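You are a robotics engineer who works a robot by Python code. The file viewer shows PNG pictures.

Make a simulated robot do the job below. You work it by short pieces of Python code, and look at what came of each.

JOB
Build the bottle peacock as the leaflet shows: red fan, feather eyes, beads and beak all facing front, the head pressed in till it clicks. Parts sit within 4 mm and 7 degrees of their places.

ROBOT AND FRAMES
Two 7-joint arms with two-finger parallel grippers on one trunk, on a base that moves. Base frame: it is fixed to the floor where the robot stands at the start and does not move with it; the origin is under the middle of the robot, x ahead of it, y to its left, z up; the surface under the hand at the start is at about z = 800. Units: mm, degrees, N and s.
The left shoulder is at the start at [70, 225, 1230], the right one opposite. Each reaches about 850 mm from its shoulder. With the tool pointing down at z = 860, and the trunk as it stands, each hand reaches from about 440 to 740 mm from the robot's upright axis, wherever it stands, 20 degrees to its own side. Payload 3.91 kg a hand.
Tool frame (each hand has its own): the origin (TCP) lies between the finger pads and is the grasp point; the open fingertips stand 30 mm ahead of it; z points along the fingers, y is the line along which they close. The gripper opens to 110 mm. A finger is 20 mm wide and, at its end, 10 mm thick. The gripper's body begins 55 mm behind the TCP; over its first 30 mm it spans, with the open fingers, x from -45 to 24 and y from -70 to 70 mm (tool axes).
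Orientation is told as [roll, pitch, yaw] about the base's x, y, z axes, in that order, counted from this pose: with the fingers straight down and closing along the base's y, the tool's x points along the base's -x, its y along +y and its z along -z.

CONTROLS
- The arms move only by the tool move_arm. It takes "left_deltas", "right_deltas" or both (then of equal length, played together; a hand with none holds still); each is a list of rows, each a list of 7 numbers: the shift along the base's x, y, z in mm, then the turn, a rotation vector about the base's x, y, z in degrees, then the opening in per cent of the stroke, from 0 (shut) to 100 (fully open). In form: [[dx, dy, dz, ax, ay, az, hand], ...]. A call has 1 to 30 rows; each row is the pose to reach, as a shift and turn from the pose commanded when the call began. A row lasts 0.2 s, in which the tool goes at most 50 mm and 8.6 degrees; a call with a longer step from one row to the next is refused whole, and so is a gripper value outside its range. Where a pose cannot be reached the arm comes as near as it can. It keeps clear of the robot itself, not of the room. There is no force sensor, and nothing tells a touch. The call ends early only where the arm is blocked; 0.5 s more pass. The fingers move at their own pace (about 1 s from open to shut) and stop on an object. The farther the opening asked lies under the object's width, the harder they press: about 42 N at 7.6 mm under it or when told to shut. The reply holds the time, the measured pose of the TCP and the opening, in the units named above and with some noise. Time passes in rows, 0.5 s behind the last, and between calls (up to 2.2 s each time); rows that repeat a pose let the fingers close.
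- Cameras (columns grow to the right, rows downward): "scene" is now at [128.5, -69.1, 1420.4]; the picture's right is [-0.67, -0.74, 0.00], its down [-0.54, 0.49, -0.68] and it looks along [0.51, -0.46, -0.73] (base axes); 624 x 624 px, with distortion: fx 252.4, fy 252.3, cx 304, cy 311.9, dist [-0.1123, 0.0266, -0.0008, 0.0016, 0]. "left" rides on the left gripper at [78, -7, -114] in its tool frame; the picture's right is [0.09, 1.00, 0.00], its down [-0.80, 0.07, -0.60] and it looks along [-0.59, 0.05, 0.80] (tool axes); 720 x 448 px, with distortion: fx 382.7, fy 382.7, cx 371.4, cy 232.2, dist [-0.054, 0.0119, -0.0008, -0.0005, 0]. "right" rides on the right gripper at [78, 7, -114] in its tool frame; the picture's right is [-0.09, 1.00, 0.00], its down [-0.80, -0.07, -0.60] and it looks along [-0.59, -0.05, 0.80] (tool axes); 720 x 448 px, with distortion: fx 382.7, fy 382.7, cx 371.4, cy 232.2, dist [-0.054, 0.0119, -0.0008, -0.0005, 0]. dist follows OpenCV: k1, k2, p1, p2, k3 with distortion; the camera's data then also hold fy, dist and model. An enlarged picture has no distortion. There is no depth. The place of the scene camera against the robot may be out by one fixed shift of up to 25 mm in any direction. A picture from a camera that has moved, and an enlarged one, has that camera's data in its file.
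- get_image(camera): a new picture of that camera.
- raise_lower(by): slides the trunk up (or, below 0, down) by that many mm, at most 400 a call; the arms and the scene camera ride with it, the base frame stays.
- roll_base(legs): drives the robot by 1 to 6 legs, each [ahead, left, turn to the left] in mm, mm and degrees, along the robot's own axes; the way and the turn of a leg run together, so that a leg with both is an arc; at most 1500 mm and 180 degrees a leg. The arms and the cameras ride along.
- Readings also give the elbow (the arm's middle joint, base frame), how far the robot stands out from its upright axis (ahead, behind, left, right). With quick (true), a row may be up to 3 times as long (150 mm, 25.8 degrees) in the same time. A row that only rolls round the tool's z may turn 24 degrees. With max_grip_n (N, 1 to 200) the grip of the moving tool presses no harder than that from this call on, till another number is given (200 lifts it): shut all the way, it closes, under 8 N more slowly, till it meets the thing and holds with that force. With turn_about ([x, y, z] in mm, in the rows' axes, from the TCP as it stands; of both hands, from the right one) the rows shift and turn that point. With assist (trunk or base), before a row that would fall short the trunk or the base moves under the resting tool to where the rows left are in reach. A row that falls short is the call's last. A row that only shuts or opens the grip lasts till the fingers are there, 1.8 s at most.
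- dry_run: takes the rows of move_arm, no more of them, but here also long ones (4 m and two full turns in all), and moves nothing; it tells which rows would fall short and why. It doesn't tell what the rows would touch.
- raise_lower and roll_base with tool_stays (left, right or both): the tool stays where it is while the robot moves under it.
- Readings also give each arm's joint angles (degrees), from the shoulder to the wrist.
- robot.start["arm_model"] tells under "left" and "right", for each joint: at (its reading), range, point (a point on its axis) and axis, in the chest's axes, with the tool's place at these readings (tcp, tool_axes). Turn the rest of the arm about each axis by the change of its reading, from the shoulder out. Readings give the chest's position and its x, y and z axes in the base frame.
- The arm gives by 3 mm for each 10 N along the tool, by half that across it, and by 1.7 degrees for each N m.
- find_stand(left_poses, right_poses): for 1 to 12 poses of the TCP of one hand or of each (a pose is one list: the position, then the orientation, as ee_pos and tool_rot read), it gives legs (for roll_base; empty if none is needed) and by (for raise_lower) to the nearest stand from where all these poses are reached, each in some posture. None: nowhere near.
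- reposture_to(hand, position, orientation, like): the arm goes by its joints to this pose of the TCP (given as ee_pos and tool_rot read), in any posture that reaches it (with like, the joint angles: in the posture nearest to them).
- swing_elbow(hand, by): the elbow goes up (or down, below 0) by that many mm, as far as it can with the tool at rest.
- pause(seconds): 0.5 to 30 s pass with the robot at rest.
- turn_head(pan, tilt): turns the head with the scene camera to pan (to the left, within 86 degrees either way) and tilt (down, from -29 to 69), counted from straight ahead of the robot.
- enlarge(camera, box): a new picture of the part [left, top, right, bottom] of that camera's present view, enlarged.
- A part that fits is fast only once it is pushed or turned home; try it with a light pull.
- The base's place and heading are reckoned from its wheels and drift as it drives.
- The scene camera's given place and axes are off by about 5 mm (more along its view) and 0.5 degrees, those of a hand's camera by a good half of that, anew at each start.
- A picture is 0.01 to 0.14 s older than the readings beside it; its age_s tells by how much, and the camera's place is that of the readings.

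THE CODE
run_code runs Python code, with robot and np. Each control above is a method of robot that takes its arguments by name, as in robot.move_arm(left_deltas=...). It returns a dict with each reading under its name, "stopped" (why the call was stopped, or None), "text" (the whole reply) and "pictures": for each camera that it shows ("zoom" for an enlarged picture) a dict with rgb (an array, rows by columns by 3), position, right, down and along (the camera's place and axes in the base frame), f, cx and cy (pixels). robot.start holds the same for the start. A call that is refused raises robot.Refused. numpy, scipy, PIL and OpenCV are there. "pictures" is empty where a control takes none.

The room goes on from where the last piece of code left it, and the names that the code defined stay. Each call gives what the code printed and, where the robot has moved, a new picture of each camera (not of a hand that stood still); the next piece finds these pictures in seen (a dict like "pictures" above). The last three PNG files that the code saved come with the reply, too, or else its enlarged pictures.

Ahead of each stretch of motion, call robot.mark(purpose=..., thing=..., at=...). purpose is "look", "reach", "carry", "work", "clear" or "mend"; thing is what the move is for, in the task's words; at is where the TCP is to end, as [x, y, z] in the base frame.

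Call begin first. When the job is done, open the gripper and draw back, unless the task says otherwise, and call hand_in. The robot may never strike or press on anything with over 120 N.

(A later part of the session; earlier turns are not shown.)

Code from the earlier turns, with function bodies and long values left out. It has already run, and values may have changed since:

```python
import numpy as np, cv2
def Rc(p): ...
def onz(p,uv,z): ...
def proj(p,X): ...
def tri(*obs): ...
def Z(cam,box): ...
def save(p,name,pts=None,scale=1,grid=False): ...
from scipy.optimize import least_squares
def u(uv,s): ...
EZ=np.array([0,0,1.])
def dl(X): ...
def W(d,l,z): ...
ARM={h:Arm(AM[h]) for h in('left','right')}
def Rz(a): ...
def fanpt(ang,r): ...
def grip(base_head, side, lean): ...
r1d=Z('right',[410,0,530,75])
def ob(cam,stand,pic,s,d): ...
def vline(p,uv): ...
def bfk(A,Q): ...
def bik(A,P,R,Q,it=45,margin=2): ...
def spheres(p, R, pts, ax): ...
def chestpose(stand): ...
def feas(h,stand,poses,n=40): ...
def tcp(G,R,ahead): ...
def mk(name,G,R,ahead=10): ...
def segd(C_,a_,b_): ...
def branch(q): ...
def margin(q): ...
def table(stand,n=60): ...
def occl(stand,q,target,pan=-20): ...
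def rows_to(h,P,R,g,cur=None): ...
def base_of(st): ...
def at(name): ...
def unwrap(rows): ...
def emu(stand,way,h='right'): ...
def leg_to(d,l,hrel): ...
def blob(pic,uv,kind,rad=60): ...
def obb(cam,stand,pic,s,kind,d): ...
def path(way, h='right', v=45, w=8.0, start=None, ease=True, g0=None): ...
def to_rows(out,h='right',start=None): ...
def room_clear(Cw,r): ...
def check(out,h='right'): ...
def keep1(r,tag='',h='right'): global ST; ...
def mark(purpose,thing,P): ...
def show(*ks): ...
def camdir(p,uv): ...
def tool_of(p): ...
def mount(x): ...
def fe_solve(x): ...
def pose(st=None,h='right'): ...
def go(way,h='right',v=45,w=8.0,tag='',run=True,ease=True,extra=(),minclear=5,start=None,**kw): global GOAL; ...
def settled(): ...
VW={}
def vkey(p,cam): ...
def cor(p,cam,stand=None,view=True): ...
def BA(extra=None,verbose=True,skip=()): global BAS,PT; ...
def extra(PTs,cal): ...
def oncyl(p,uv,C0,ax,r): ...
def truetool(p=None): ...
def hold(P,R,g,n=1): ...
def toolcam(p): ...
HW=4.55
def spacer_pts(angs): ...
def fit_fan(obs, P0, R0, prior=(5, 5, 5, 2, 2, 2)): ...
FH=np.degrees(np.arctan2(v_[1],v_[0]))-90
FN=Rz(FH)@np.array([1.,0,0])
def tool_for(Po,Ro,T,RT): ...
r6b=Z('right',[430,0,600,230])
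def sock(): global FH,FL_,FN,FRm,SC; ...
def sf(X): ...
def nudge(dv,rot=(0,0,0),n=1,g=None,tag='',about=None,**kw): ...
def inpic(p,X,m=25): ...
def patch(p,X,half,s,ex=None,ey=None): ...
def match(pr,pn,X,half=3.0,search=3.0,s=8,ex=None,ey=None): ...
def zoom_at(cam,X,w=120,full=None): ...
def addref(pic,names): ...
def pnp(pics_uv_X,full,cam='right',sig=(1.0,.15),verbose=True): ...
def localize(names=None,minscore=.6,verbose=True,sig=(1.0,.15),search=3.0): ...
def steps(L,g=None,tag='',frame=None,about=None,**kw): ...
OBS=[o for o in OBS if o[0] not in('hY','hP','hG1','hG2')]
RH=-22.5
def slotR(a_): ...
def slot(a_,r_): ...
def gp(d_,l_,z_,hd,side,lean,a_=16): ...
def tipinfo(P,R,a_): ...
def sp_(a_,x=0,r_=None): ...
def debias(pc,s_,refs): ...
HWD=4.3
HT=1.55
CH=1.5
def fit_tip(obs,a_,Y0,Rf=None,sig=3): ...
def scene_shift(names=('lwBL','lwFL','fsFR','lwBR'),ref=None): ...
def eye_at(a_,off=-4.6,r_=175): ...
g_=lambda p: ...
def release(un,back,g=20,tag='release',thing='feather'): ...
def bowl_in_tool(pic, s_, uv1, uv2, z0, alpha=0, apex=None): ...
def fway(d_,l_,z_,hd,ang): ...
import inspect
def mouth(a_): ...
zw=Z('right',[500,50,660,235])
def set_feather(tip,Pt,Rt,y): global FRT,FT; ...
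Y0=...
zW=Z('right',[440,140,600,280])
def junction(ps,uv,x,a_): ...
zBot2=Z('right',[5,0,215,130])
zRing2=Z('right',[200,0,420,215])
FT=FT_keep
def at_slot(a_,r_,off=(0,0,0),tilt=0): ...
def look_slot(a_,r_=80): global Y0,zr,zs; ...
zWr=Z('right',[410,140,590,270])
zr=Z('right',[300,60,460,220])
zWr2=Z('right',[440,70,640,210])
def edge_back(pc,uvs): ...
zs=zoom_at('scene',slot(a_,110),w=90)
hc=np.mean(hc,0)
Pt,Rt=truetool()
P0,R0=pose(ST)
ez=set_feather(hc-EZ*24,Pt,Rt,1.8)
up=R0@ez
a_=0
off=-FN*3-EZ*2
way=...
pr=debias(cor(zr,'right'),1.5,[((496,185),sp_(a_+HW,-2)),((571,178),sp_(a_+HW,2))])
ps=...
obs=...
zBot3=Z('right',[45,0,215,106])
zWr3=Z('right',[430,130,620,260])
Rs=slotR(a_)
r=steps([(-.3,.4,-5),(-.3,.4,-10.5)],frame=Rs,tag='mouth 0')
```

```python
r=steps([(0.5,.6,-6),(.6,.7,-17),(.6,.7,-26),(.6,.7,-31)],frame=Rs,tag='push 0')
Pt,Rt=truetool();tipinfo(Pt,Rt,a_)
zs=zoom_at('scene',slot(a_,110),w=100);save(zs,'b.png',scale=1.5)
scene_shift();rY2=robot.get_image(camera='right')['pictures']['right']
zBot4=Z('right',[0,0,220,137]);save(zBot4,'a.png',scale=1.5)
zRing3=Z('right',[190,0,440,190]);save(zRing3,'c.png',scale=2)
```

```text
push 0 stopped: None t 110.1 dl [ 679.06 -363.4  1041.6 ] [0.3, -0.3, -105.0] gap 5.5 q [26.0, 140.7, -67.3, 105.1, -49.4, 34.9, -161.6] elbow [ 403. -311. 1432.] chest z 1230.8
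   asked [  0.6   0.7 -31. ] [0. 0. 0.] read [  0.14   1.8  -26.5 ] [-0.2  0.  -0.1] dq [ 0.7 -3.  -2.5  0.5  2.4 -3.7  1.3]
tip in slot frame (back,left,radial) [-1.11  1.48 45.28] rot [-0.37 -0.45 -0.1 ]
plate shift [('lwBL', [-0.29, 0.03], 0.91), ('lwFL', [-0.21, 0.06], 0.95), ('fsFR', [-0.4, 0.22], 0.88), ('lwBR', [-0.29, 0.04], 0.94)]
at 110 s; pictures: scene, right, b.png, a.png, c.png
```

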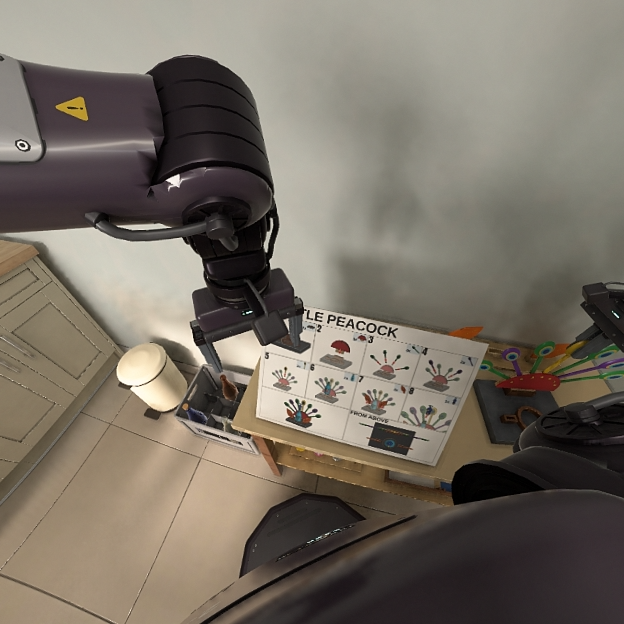

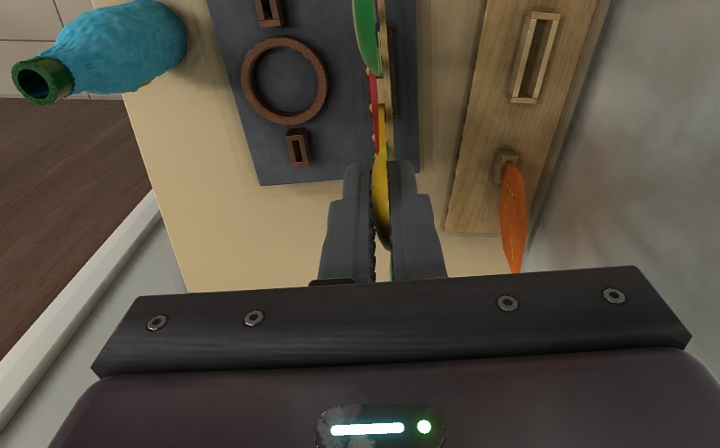

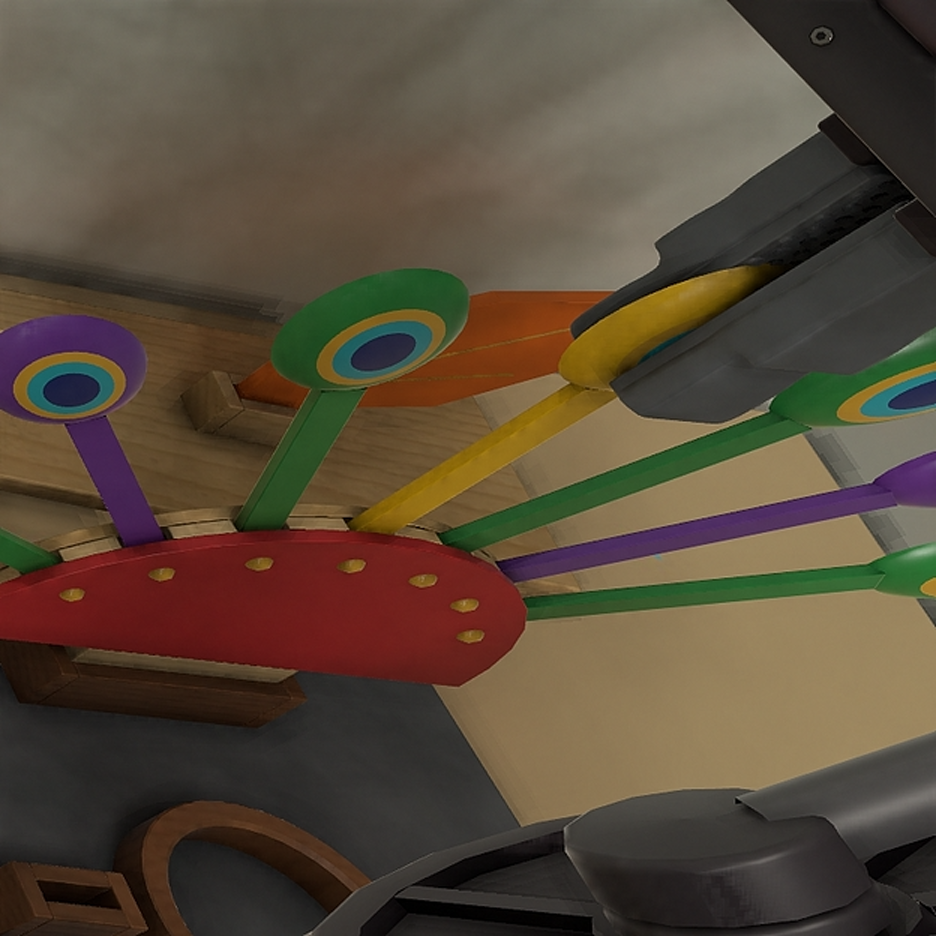

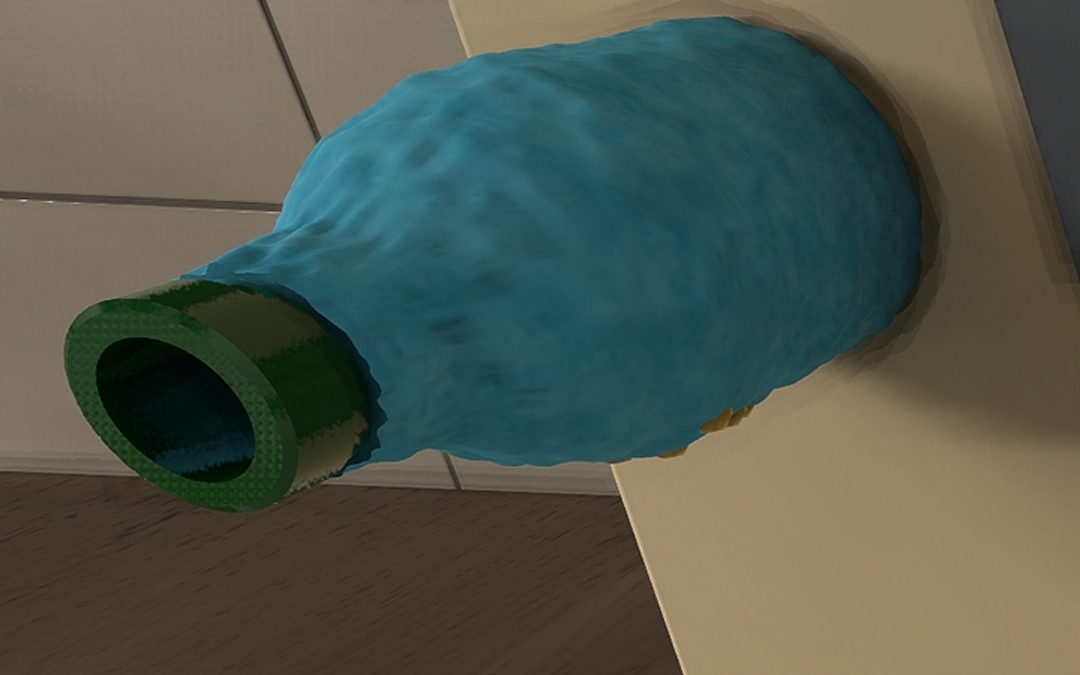

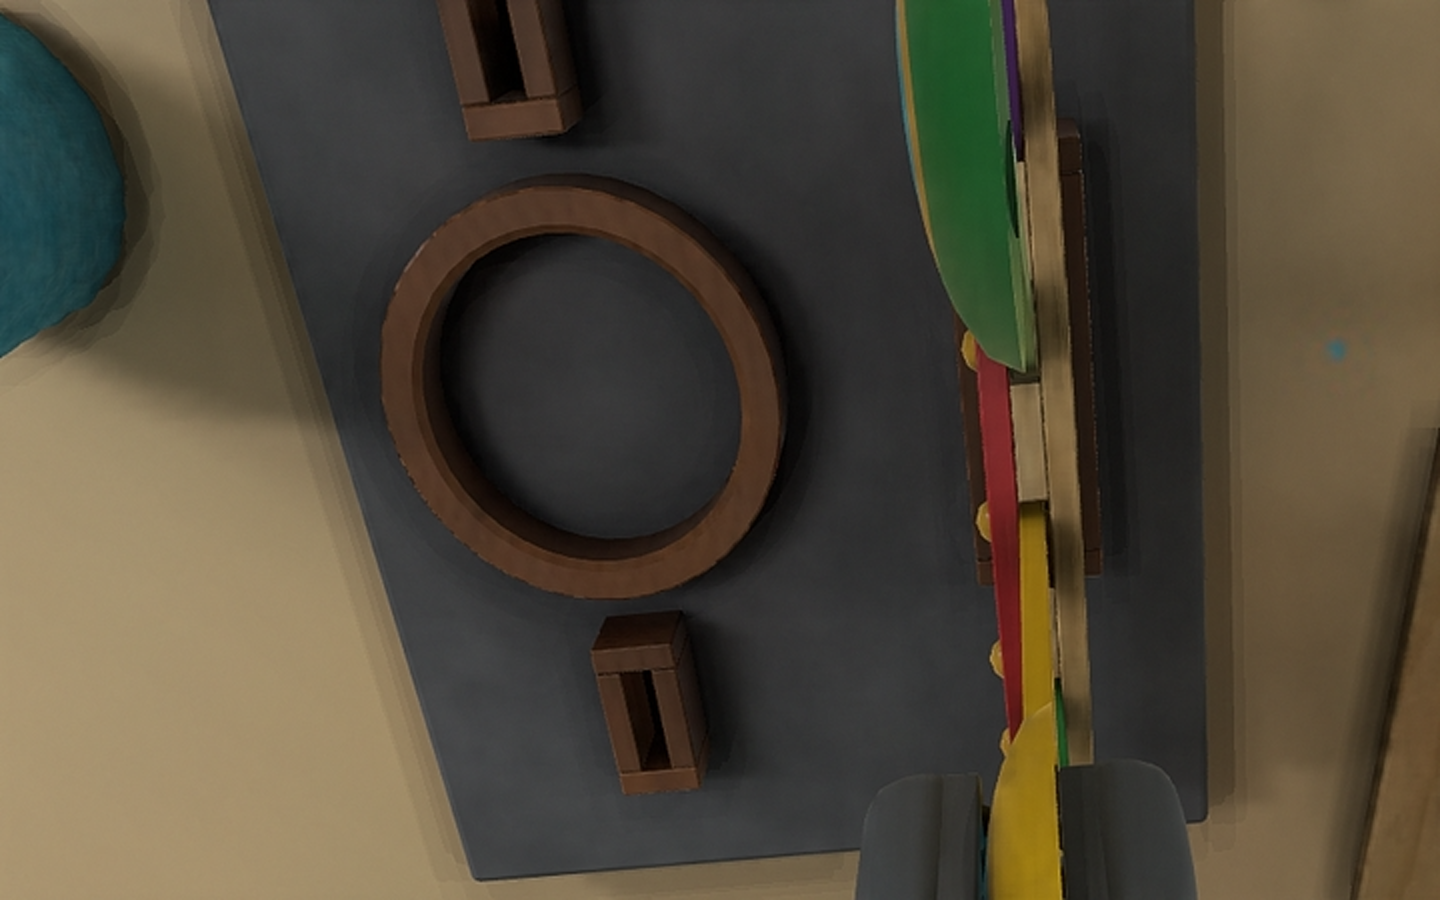

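```python
for nm in ('r1d','rbot','r6b'):
    v=globals()[nm];print(nm,v['rgb'].shape,v['f'],dl(v['position']).round(0))
    save(v,nm+'.png',scale=1.5)
for k,v in list(globals().items()):
    if isinstance(v,dict) and 'rgb' in v and 'position' in v:
        X=W(492,-345,880);uv=proj(v,X)[0];zc=((X-np.array(v['position']))@Rc(v))[2];H_,W_=v['rgb'].shape[:2]
        if zc>0 and 0<uv[0]<W_ and 0<uv[1]<H_: print(k,v['rgb'].shape,round(v['f']),dl(v['position']).round(0),uv.round(0))
```

```text
r1d (450, 720, 3) 2159.7 [ 429. -426. 1276.]
rbot (450, 720, 3) 1471.2 [ 669. -326. 1196.]
r6b (450, 720, 3) 723.4 [ 687. -443. 1066.]
zsa (624, 624, 3) 1090 [ 142.   -3. 1409.] [426. 431.]
ca (624, 624, 3) 769 [ 142.   -3. 1409.] [116.  90.]
zsh (624, 624, 3) 740 [ 142.   -3. 1409.] [543.  52.]
s1b (624, 624, 3) 1463 [ 287. -128. 1420.] [474. 443.]
r1d (450, 720, 3) 2160 [ 429. -426. 1276.] [311. 179.]
s1c_ (624, 624, 3) 252 [ 288. -121. 1415.] [317. 371.]
r1_ (448, 720, 3) 383 [ 429. -427. 1275.] [464.  30.]
sp (624, 624, 3) 252 [ 294.  113. 1419.] [589. 519.]
rbot (450, 720, 3) 1471 [ 669. -326. 1196.] [323. 212.]
rc (448, 720, 3) 383 [ 777.  107. 1223.] [209. 352.]
rG (448, 720, 3) 383 [820. 203. 957.] [175. 291.]
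rG2 (448, 720, 3) 383 [820. 183. 935.] [167. 302.]
rB (448, 720, 3) 383 [ 744. -177. 1244.] [264. 172.]
zP (450, 720, 3) 930 [ 744. -177. 1244.] [ 76. 429.]
zBt (450, 720, 3) 1417 [ 744. -177. 1244.] [321. 232.]
rTop (448, 720, 3) 383 [ 697. -405. 1199.] [128.  30.]
zBot (450, 720, 3) 1419 [ 697. -405. 1199.] [336. 128.]
zBot2 (450, 720, 3) 1211 [ 691. -391. 1165.] [360. 160.]
rTop2 (448, 720, 3) 383 [ 691. -391. 1165.] [108.  44.]
r40 (448, 720, 3) 383 [ 656. -104. 1110.] [158. 136.]
zB40 (450, 720, 3) 894 [ 656. -104. 1110.] [313. 237.]
rY (448, 720, 3) 383 [ 676. -285. 1192.] [124.  41.]
zBot3 (450, 720, 3) 1496 [ 676. -285. 1192.] [340. 179.]
rY2 (448, 720, 3) 383 [ 674. -285. 1155.] [96. 52.]
zBot4 (450, 720, 3) 1157 [ 674. -285. 1155.] [321. 177.]
at 110 s; pictures: r1d.png, rbot.png, r6b.png
```

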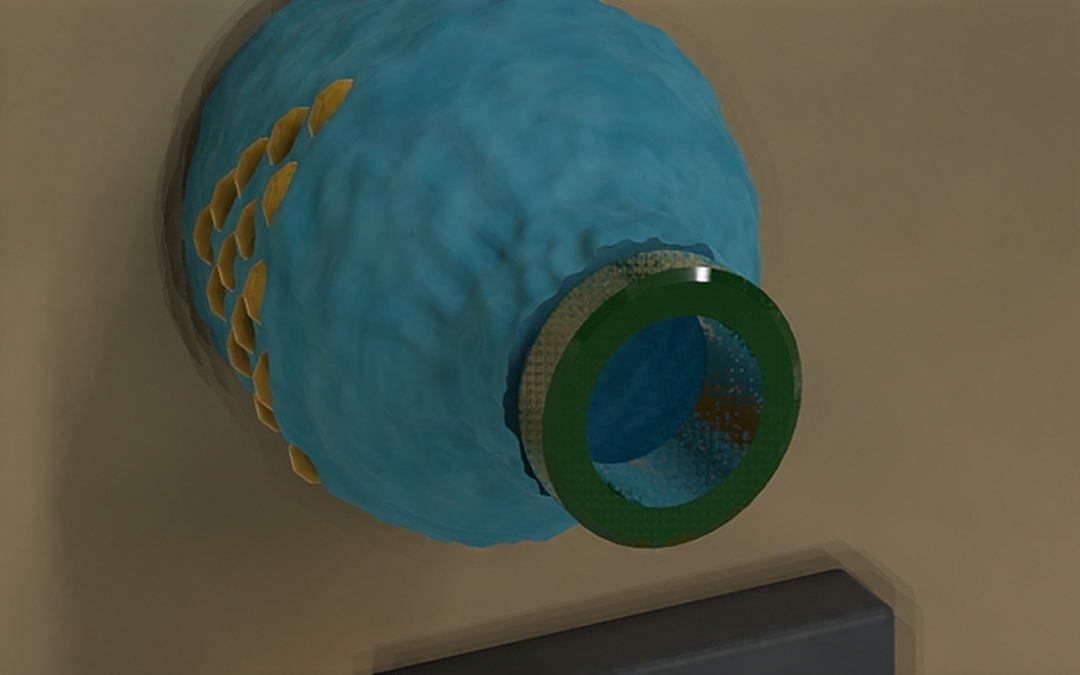

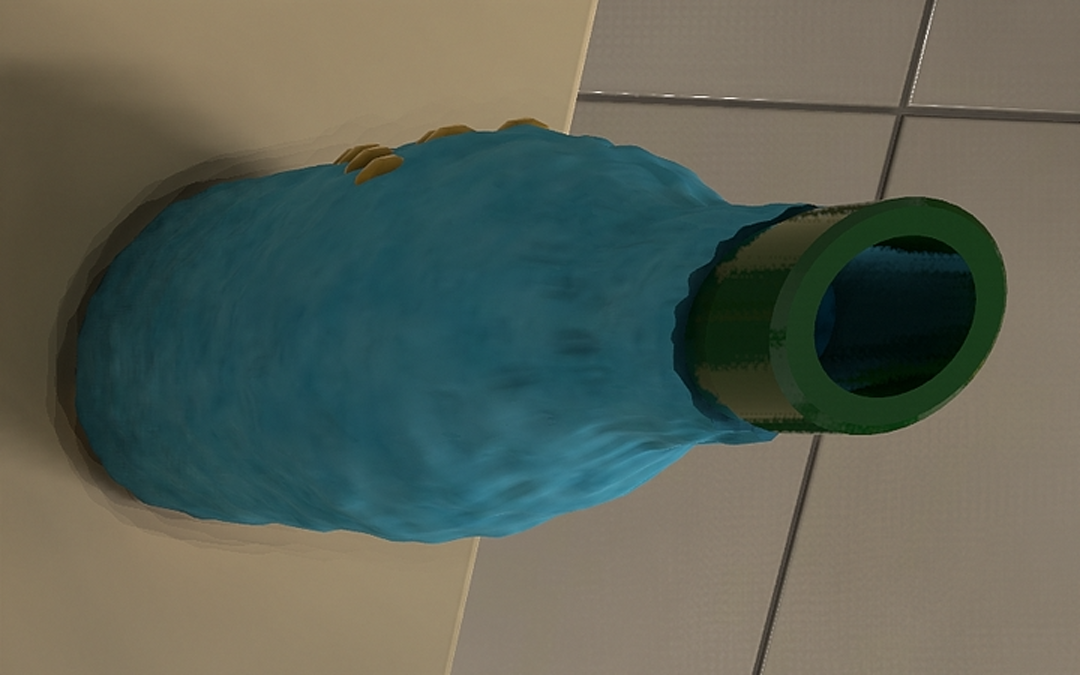

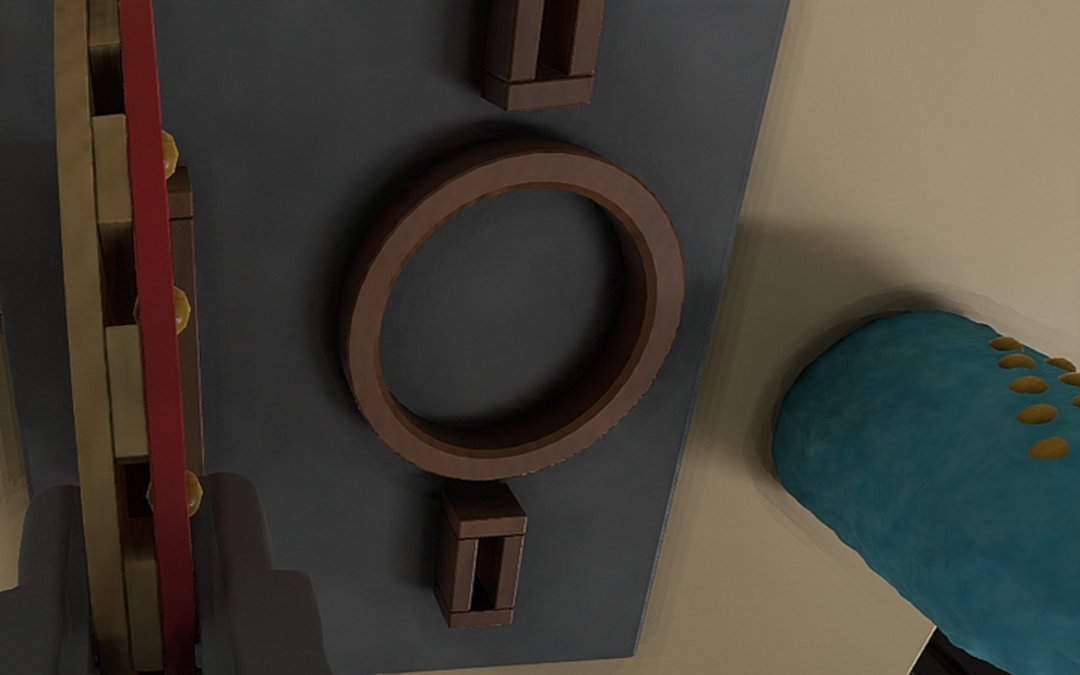

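```python
z1=Z('scene',[275,385,335,440]);save(z1,'a.png',scale=1.6)
z2=Z('scene',[350,380,410,425]);save(z2,'b.png',scale=1.6)
z3=Z('scene',[365,395,455,465]);save(z3,'c.png',scale=1.6)
```

```text
at 110 s; pictures: a.png, b.png, c.png
```

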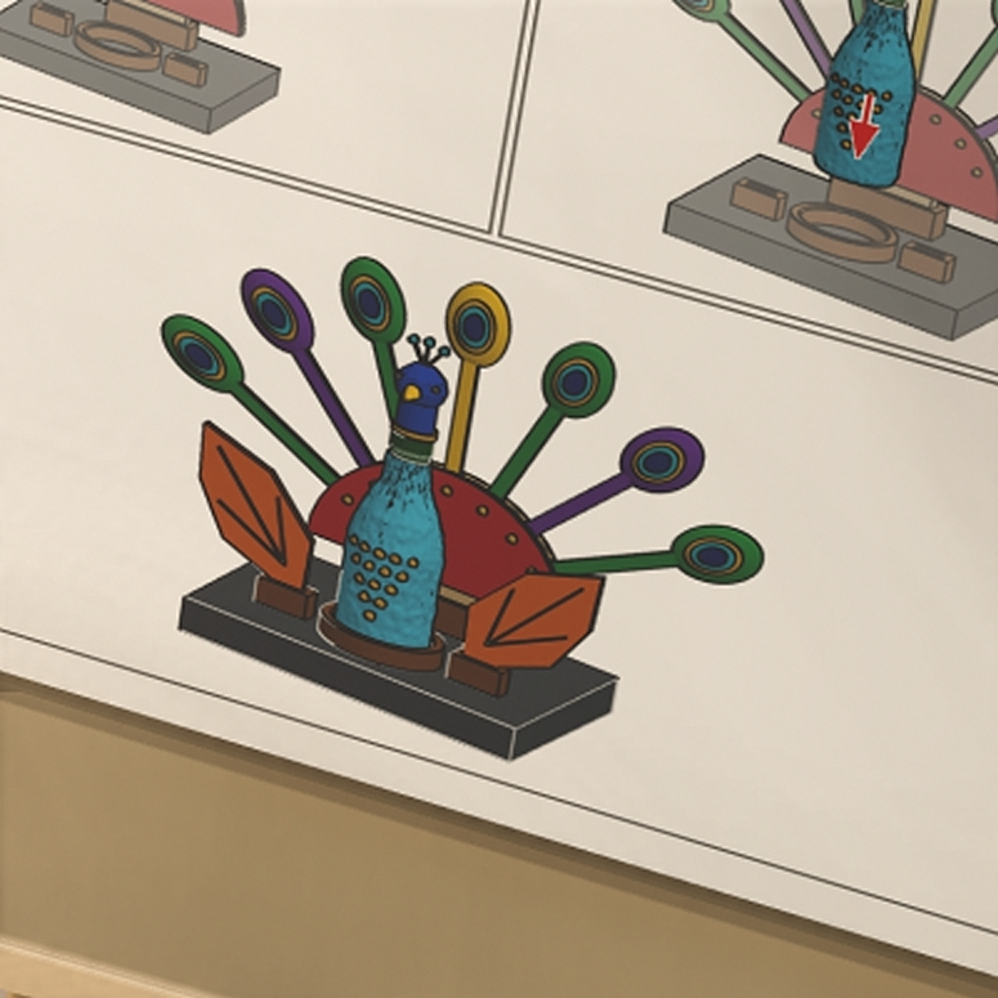

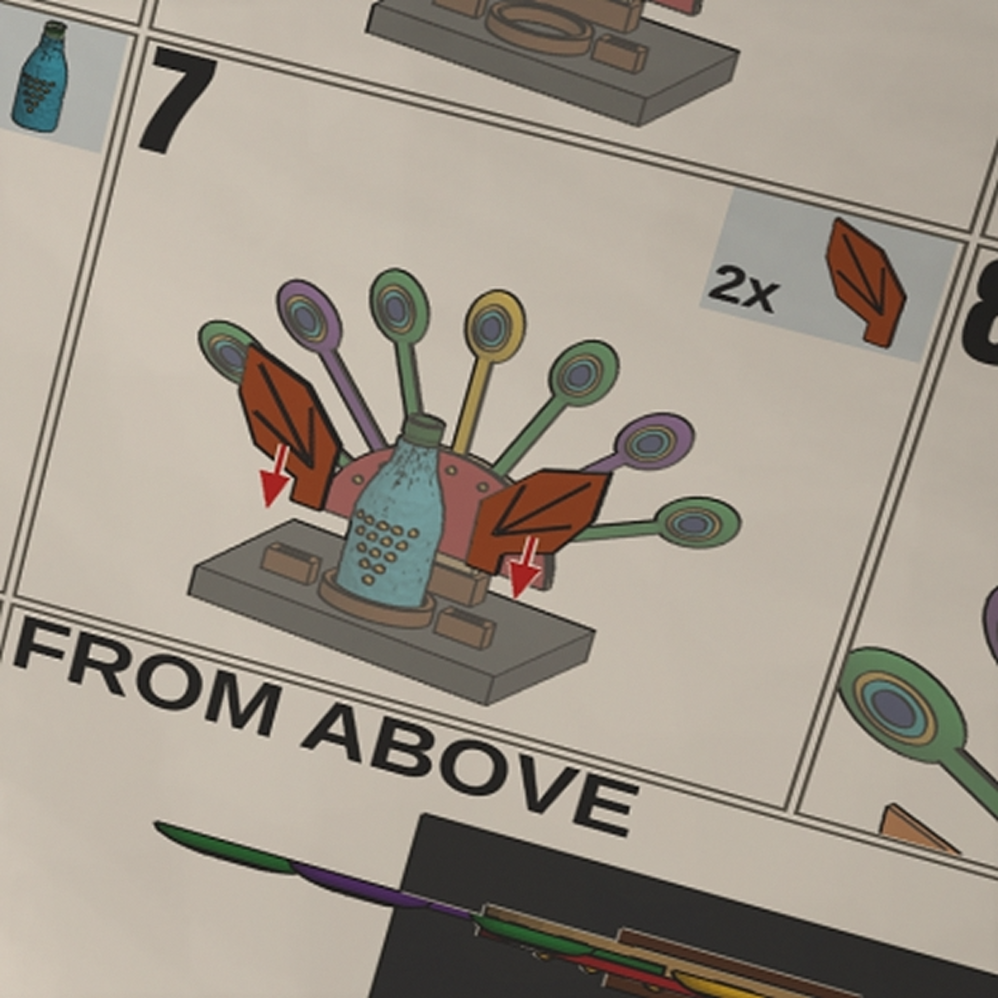

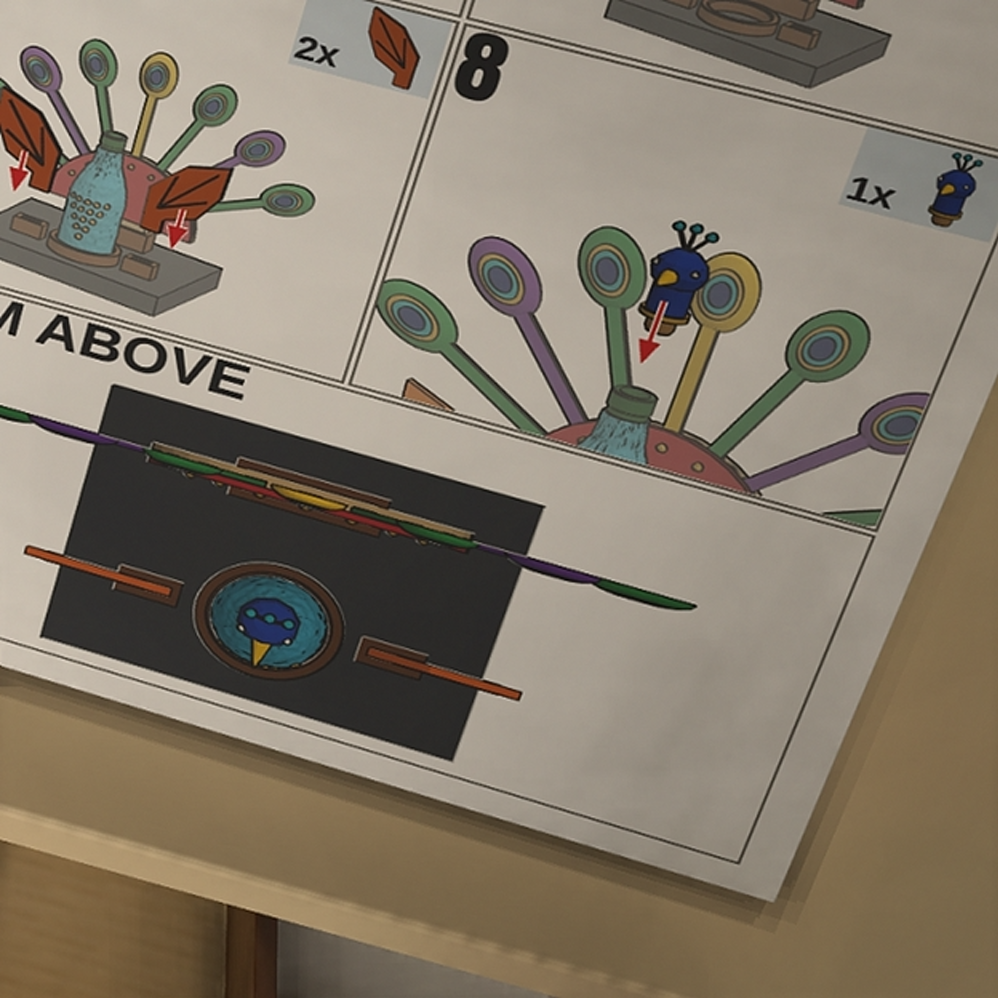

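```python
for nm in ('zRing2','zBot2','rTop2','zRing3','zBot4','rY2','r6b','r1d','zRing','zBot'):
    v=globals()[nm];print(nm,vkey(v,'right'),np.round(v['position'],2),VW.get(vkey(v,'right')))
A2={'lwFR':(549,174),'lwBR':(631,166),'rwFL':(616,627),'rwBL':(688,620),'rwFR':(638,773),'rwBR':(707,768),'fsFR':(970,560),'fsBR':(1083,551),'pFR':(493,886)}
A3={'lwFR':(469,141),'lwBR':(564,133),'rwFL':(592,651),'rwBL':(673,644),'rwFR':(624,795),'rwBR':(699,789),'fsFR':(979,584),'fsBR':(1101,576),'pFR':(477,880),'pBR':(1206,821)}
pnp([(zRing2,u(v,2),PT[k]) for k,v in A2.items()],zRing2,sig=(2,.15))
pnp([(zRing3,u(v,2),PT[k]) for k,v in A3.items()],zRing3,sig=(2,.15))
print([o[0] for o in OBS if o[0].startswith('b')])
```

```text
zRing2 ('right', np.float64(489.0), np.float64(-626.2), np.float64(1164.9)) [ 489.  -626.2 1164.9] None
zBot2 ('right', np.float64(489.0), np.float64(-626.2), np.float64(1164.9)) [ 489.  -626.2 1164.9] None
rTop2 ('right', np.float64(489.0), np.float64(-626.2), np.float64(1164.9)) [ 489.  -626.2 1164.9] None
zRing3 ('right', np.float64(513.6), np.float64(-521.2), np.float64(1155.4)) [ 513.6 -521.2 1155.4] None
zBot4 ('right', np.float64(513.6), np.float64(-521.2), np.float64(1155.4)) [ 513.6 -521.2 1155.4] None
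rY2 ('right', np.float64(513.6), np.float64(-521.2), np.float64(1155.4)) [ 513.6 -521.2 1155.4] None
r6b ('right', np.float64(465.7), np.float64(-672.1), np.float64(1066.1)) [ 465.7 -672.1 1066.1] [-0.57 -0.    0.02 -0.02  0.06  0.05]
r1d ('right', np.float64(233.6), np.float64(-558.1), np.float64(1275.9)) [ 233.6 -558.1 1275.9] [-0.   -0.25 -0.56 -0.03  0.06 -0.05]
zRing ('right', np.float64(489.3), np.float64(-641.0), np.float64(1199.4)) [ 489.3 -641.  1199.4] None
zBot ('right', np.float64(489.3), np.float64(-641.0), np.float64(1199.4)) [ 489.3 -641.  1199.4] None
pnp [-0.58 -1.25  0.15] [-0.02 -0.05  0.18] res(mrad) [1.51 0.98 0.34 1.59 2.01 0.45 0.65 1.17 1.94]
pnp [ 0.65  0.08 -0.4 ] [-0.07  0.12 -0.1 ] res(mrad) [0.51 0.72 0.83 1.87 0.68 0.72 1.12 0.92 0.87 1.62]
['btop', 'btop', 'btop', 'btop']
at 110 s; pictures: none, as the robot has not moved
```

```python
from scipy.ndimage import map_coordinates
def edge_circle(pc,C,r,search=1.5,n=48,sign=0,ch=None):
    im=cv2.GaussianBlur(pc['rgb'].astype(np.float32),(0,0),1.0);im=np.log(im+10);out=[]
    for t in np.linspace(0,2*np.pi,n,endpoint=False):
        e=np.array([np.cos(t),np.sin(t),0]);rr=np.linspace(r-search,r+search,41);uv=proj(pc,C+rr[:,None]*e)
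        H_,W_=im.shape[:2]
        if (uv<2).any() or (uv[:,0]>W_-3).any() or (uv[:,1]>H_-3).any():continue
        pr_=np.stack([map_coordinates(im[...,k],[uv[:,1],uv[:,0]],order=1) for k in range(3)],1)
        g=np.gradient(pr_,axis=0);g=np.linalg.norm(g,axis=1) if sign==0 else sign*g.sum(1) if ch is None else sign*g[:,ch]
        i=np.argmax(g)
        if 1<i<39: out.append(uv[i])
    return np.array(out)
def fit_circle(pcs,C,r,fixz=False,it=3,search=(2.5,1.2,.7),**kw):
    C=np.array(C,float)
    for k in range(it):
        E=[(pc,edge_circle(pc,C,r,search=search[k],**kw)) for pc in pcs]
        def f(x):
            o=[]
            for pc,uvs in E:
                o+=[np.linalg.norm((onz(pc,uv,x[2])-x[:3])[:2])-x[3] for uv in uvs]
            return np.r_[o,(x[2]-C[2])*(100 if fixz else .01)]
        s=least_squares(f,np.r_[C,r],loss='cauchy',f_scale=.2);C=s.x[:3];r=s.x[3]
    print('circle',dl(C).round(2),'sf',sf(C).round(2),'r %.2f'%r,'n',len(s.fun),'med res %.2f'%np.median(abs(s.fun)));return C,r
def circ(C,r,n=36): return [C+r*np.array([np.cos(t),np.sin(t),0]) for t in np.linspace(0,2*np.pi,n,endpoint=False)]
p2=cor(zRing2,'right');p3=cor(zRing3,'right');C0=np.mean([PT[k] for k in('lwFR','lwBR','rwFL','rwBL')],0);print('mid sockets',dl(C0),sf(C0))
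for pc,L in ((p2,[(620,217),(455,400),(640,584),(797,410),(500,278),(745,285),(760,520),(510,527)]),(p3,[(560,186),(382,365),(605,598),(780,410)])):
    print([np.linalg.norm((onz(pc,u(v,2),838)-C0)[:2]).round(1) for v in L])
C0[2]=838
Cr,rr_=fit_circle([p2,p3,cor(r6b,'right')],C0,35,sign=-1,ch=0)
save(zRing2,'a.png',pts=proj(p2,circ(Cr,rr_)+circ(Cr,29)+circ(Cr-EZ*1.5,27.5)),scale=2)
b2=cor(zBot2,'right');b4=cor(zBot4,'right')
Cb,rb_=fit_circle([b2,b4,cor(r1d,'right',1)],PT['btop'],8.6,sign=1,ch=1)
save(zBot4,'b.png',pts=proj(b4,circ(Cb,rb_)+circ(Cb-EZ,13)+circ(Cb-EZ*14,13)+circ(np.r_[Cb[:2],803],26)),scale=1.5)
```

```text
mid sockets [ 604.63 -372.66  840.95] [-77.9    0.06  -4.47]
[np.float64(34.8), np.float64(34.7), np.float64(34.6), np.float64(34.4), np.float64(33.6), np.float64(33.5), np.float64(34.1), np.float64(34.5)]
[np.float64(35.2), np.float64(34.2), np.float64(34.1), np.float64(34.8)]
circle [ 604.5  -372.52  836.9 ] sf [-78.     0.21  -8.52] r 34.80 n 140 med res 0.14
circle [ 491.72 -344.57  949.4 ] sf [-186.1    42.82  103.98] r 7.87 n 111 med res 0.12
at 110 s; pictures: a.png, b.png
```

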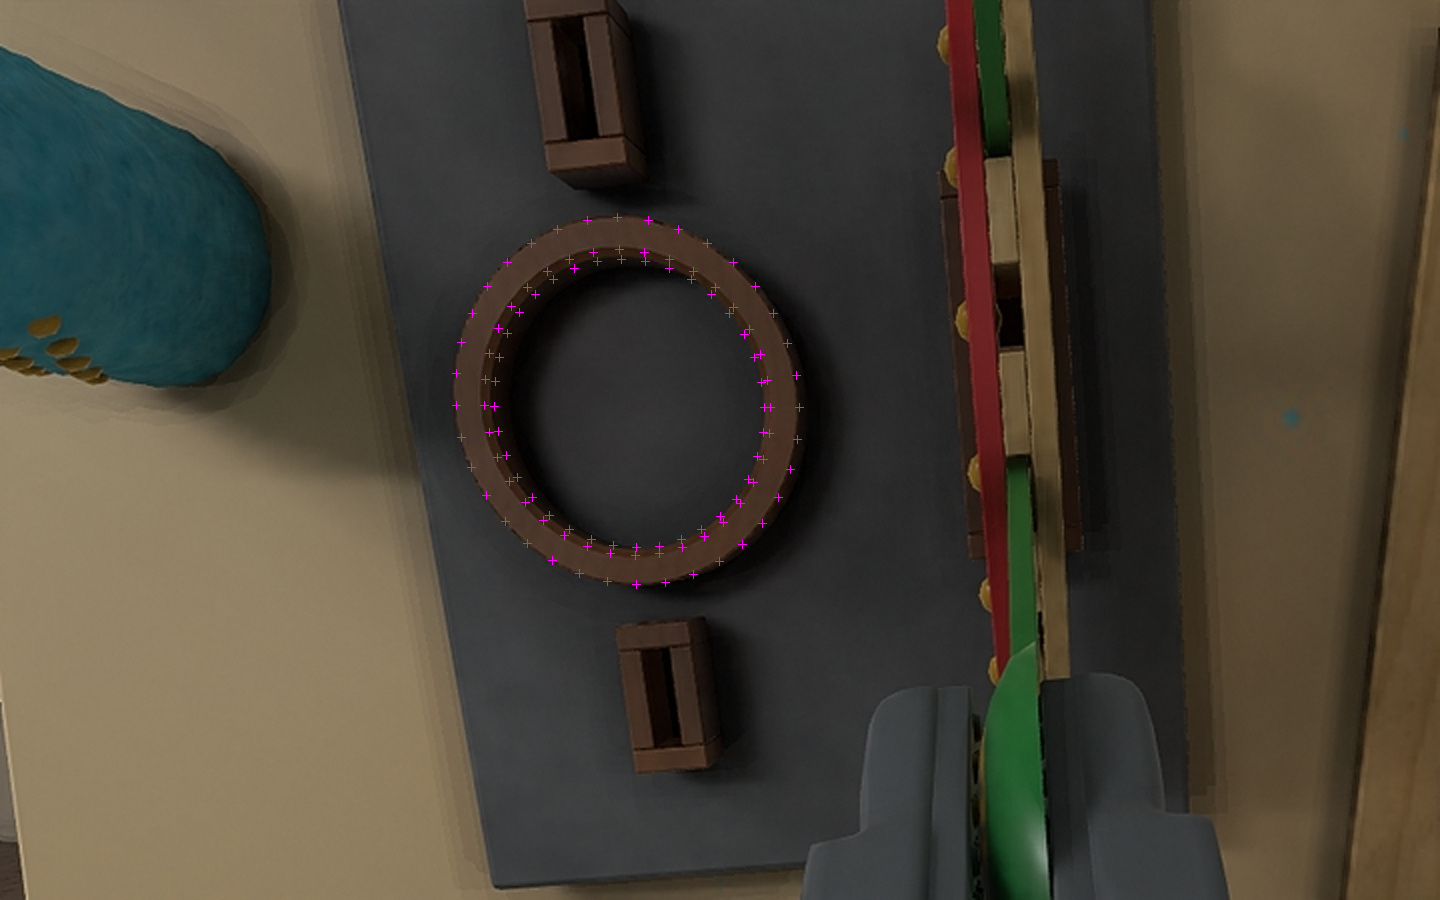

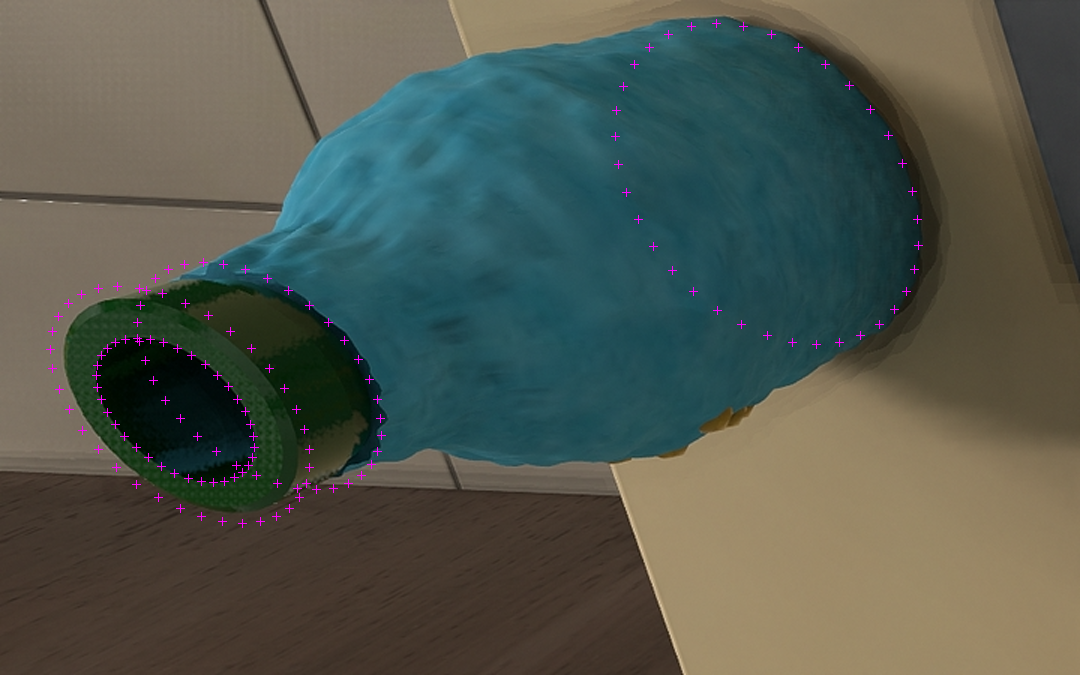

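```python
PT['btop']=Cb.copy();RingC=Cr.copy()
# bead (row i from the top, column j counted counter-clockwise seen from above, centred)
B1={(0,-2):(331,107),(0,-1):(279,192),(0,0):(255,291),(0,1):(262,378),(0,2):(304,464),(1,-1.5):(288,135),(1,-.5):(246,229),(1,.5):(243,323),(1,1.5):(265,411),(2,-1):(251,166),(2,0):(226,262),(2,1):(238,350),(3,-.5):(223,198),(3,.5):(216,291),(4,0):(203,234)}
B2={(0,2):(743,411),(1,1.5):(764,435),(2,1):(777,455),(0,1):(692,443),(1,.5):(710,456),(3,.5):(793,468)}
B3={(0,2):(1049,448),(1,1.5):(1037,413),(2,1):(1028,385),(3,.5):(1016,361),(4,0):(1005,344)}
def bead(x,i,j,C=None):
    C=Cb if C is None else C;th=np.radians(x[0]+j*x[1]+RH);return np.array([C[0]+x[2]*np.cos(th),C[1]+x[2]*np.sin(th),x[3]-i*x[4]])
views=[(cor(r1d,'right',1),B1),(b2,B2),(cor(r6b,'right'),B3)]
def fb(x,V): return np.concatenate([(proj(pc,bead(x,*k))[0]-u(v,1.5))/pc['f']*np.linalg.norm(pc['position']-Cb) for pc,B in V for k,v in B.items()])
best=None
for sg in(1,-1):
    V=[(views[0][0],{(i,sg*j):v for (i,j),v in B1.items()})]+views[1:]
    s=least_squares(fb,[-110,18,26.5,875,10],args=(V,));print(sg,s.x.round(2),np.sqrt((s.fun**2).mean()).round(2))
    if best is None or s.cost<best[0].cost:best=(s,V)
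s,V=best;BX=s.x
for v_ in V:
    s1=least_squares(lambda t:fb(np.r_[t,BX[1:]],[v_]),[BX[0]]);print('view yaw',s1.x.round(2),np.sqrt((s1.fun**2).mean()).round(2))
allb=[(i,j-(4-i)/2) for i in range(5) for j in range(5-i)]
save(r1d,'a.png',pts=proj(V[0][0],[bead(BX,*k) for k in allb]),scale=1.5)
save(zBot2,'b.png',pts=proj(b2,[bead(BX,*k) for k in allb]),scale=1.5)
print('target',FH-RH-180)
```

```text
1 [-92.82  20.47  27.24 872.17  11.3 ] 0.26
-1 [-86.21 -23.63  23.42 835.35   2.34] 3.71
view yaw [-92.83] 0.24
view yaw [-93.34] 0.29
view yaw [-92.43] 0.16
target -172.4051358084925
at 110 s; pictures: a.png, b.png
```

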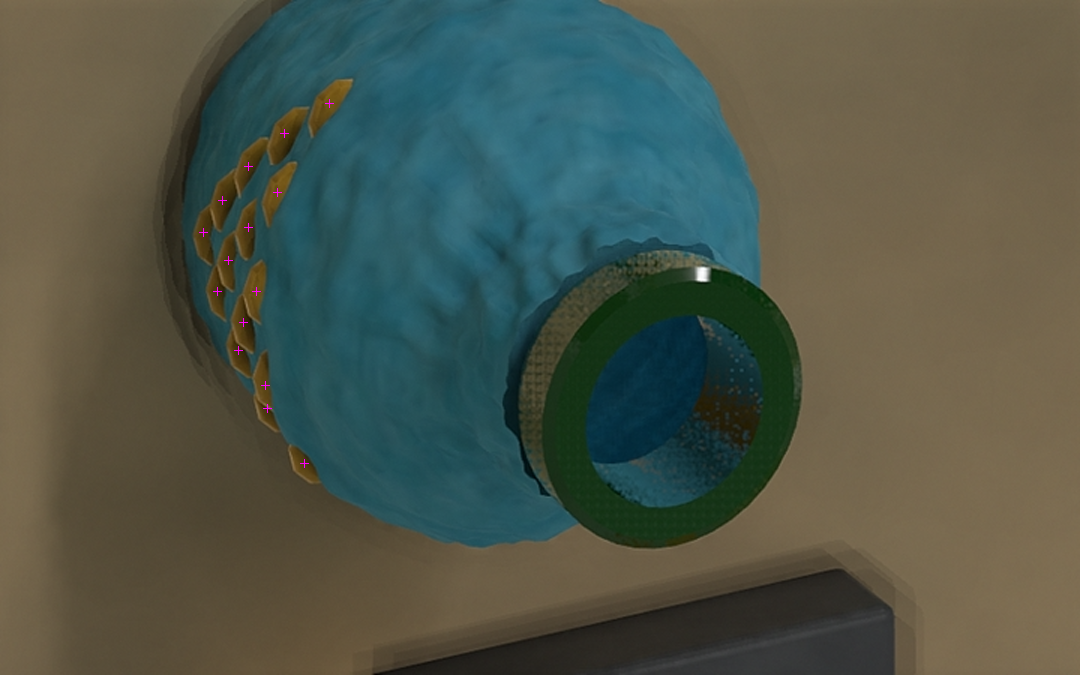

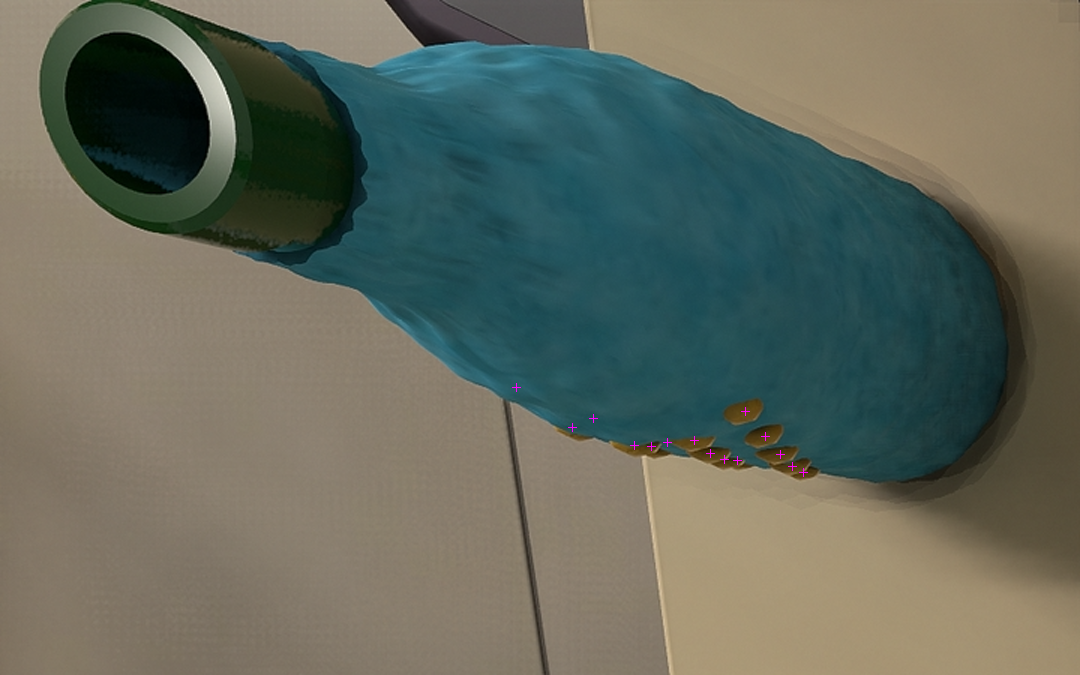

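```python
print([ (j['range']) for j in robot.start['arm_model']['right']['joints']] if 'joints' in robot.start['arm_model']['right'] else robot.start['arm_model']['right'])
DYAW=(FH-RH-180)-BX[0];print(DYAW)
def dry(way,start=None,g=None):
    st0=start or pose(ST);rows=to_rows([(P,R,g_) for P,R,g_ in way],start=st0)
    return robot.dry_run(right_deltas=rows)['text']
def bottle_plan(lean,dyaw0=0,ah=22):
    Rp=Rz(dyaw0)@grip(FH,1,lean)           # orientation that would have the camera at the left
    Rplace=Rz(-90)@Rp;Rpick=Rz(-DYAW)@Rplace
    G0=Cb-EZ*7;G1=np.r_[RingC[:2],G0[2]+23.3]
    return Rpick,Rplace,tcp(G0,Rpick,ah),tcp(G1,Rplace,ah)
P0,R0=pose(ST)
for lean in (0,-10,-20):
    Rk,Rl,Pk,Pl=bottle_plan(lean)
    way=[(P0+EZ*55,R0,20),(W(580,-365,1085),Rk,40),(Pk-Rk[:,2]*40,Rk,40),(Pk,Rk,40),(Pk+EZ*25,Rk,0),((Pk*.7+Pl*.3)+EZ*48,Rz(DYAW*.3)@Rk,0),(Pl+EZ*30,Rl,0),(Pl,Rl,0)]
    print(lean,check(path(way,start=(P0,R0))));print('  ',dry(way)[:700])
```

```text
{'at': [8.85, 127.98, 9.12, 121.04, -83.92, 41.45, 123.49], 'range': [[-66.0, 170.0], [-23.0, 147.0], [-147.0, 147.0], [2.0, 144.0], [-84.0, 84.0], [-115.0, 115.0], [-172.0, 172.0]], 'point': [[66.3, -152.7, 0.7], [66.3, -222.7, 0.8], [57.6, -293.6, 55.6], [56.4, -456.9, 189.1], [312.1, -329.8, 180.8], [339.8, -371.3, 124.8], [340.1, -371.4, 69.8]], 'axis': [[0.0, -1.0, 0.0018], [-0.9876, -0.0003, -0.1568], [-0.0965, -0.7871, 0.6092], [-0.2785, 0.609, 0.7427], [0.4101, -0.6238, 0.6653], [0.8341, 0.5517, 0.0032], [0.0051, -0.002, -1.0]], 'slides': [False, False, False, False, False, False, False], 'tcp': [340.8, -371.7, -65.2], 'tool_axes': [[-1.0, 0.0002, -0.0051], [0.0002, 1.0, -0.002], [0.0051, -0.002, -1.0]]}
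-79.58645660176794
0 ({'back': (142, 0), 'side': (202, 19), 'leaf': (110, 7), 'table': (140, 7)}, array([ 72., 138., -84., 110., -79.,  11., -87.]), 0.0)
   right hand would fall short: row 2, 3, 4, 5, 6, 7 (row 2: joint 2, 5 at its end (1 is at the shoulder); short by 13.0 mm and 1.0 degrees; another posture of the arm reaches the last pose; with assist the robot looks for a place from which the rows are in reach)
-10 ({'back': (142, 0), 'side': (48, 18), 'leaf': (146, 7), 'table': (138, 7)}, array([-44., 146., -94., 118.,  57.,  14., -39.]), 0.0)
   right hand would fall short: row 2, 3, 4, 5, 6, 7, 8 (row 2: joint 2, 5, 7 at its end (1 is at the shoulder); short by 14.0 mm and 2.0 degrees; another posture of the arm reaches the last pose; with assist the robot looks for a place from which the rows are in reach)
-20 ({'back': (142, 0), 'side': (187, 6), 'leaf': (165, 0), 'table': (135, 7)}, array([ -30.,  143., -100.,  121.,   55.,    9.,  -49.]), 0.0)
   right hand would fall short: row 2, 3, 4, 5, 6, 7, 8 (row 2: joint 2, 7 at its end (1 is at the shoulder); short by 33.0 mm and 8.0 degrees; another posture of the arm reaches the last pose; with assist the robot looks for a place from which the rows are in reach)
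at 110 s; pictures: scene
```

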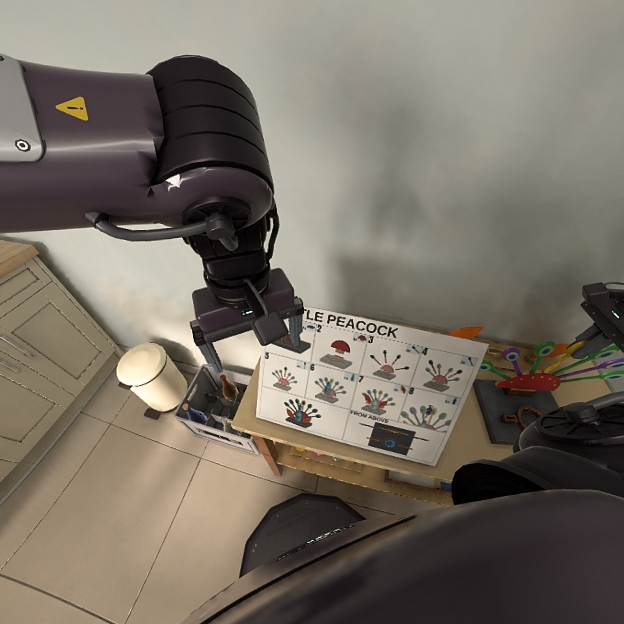

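```python
Wv={'A':[(zw,(443,112)),(zWr2,(399,128)),(zWr3,(384,91)),(zW,(452,117)),(zWr,(467,131))],
'B':[(zw,(546,89)),(zWr2,(471,117)),(zWr3,(435,169)),(zW,(511,137)),(zWr,(495,262))],
'C':[(zw,(627,292)),(zWr2,(524,322)),(zWr3,(447,409)),(zW,(549,341)),(zWr,(481,468))],
'T':[(zw,(619,628)),(zWr2,(509,628)),(zWr3,(414,637)),(zW,(540,602)),(zWr,(436,608))],
'D':[(zw,(488,545)),(zWr2,(423,561)),(zWr3,(366,505)),(zW,(474,512)),(zWr,(415,468))],
'E':[(zw,(423,405)),(zWr2,(379,428)),(zWr3,(347,345)),(zW,(439,378)),(zWr,(415,308))],
'V':[(zw,(461,183)),(zWr2,(411,200)),(zWr3,(388,177)),(zW,(464,188)),(zWr,(461,213))]}
WP={}
for k,L in Wv.items():
    X,e=tri(*[(cor(p,'right'),u(v,1.5)) for p,v in L]);WP[k]=X;print(k,dl(X).round(1),e.round(1))
Hv={'FL':[(zw,(417,78)),(zWr2,(374,94)),(zWr3,(365,66)),(zW,(432,88)),(zWr,(450,118))],'BL':[(zw,(503,83)),(zWr2,(460,98)),(zWr3,(441,69)),(zW,(505,91)),(zWr,(519,117))],'FR':[(zw,(390,258)),(zWr2,(350,273)),(zWr3,(334,200)),(zW,(411,236)),(zWr,(418,198))]}
for k,L in Hv.items():
    X,e=tri(*[(cor(p,'right'),u(v,1.5)) for p,v in L]);WP['h'+k]=X;print('holder',k,dl(X).round(1),e.round(1))
print(dl(PT['rwV']),dl(PT['rwTip']),dl(PT['lwV']),dl(PT['lwTip']))
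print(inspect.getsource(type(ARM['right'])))
```

```text
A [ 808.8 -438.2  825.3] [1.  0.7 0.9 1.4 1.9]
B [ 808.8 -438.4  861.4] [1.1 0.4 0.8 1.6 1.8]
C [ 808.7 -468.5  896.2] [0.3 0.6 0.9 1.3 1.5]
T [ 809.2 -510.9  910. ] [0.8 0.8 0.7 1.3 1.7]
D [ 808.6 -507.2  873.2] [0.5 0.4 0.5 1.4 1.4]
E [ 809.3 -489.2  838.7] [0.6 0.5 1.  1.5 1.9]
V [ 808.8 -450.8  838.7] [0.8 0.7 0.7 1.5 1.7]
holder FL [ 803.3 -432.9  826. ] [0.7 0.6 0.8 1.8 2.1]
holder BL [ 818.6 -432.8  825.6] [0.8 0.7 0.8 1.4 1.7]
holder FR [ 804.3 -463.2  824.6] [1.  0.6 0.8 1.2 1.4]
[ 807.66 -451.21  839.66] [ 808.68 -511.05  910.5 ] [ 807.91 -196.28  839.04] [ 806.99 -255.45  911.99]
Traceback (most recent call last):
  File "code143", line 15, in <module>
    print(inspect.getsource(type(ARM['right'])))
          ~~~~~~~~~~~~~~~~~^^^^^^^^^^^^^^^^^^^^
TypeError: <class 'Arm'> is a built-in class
at 110 s; pictures: none, as the robot has not moved
```

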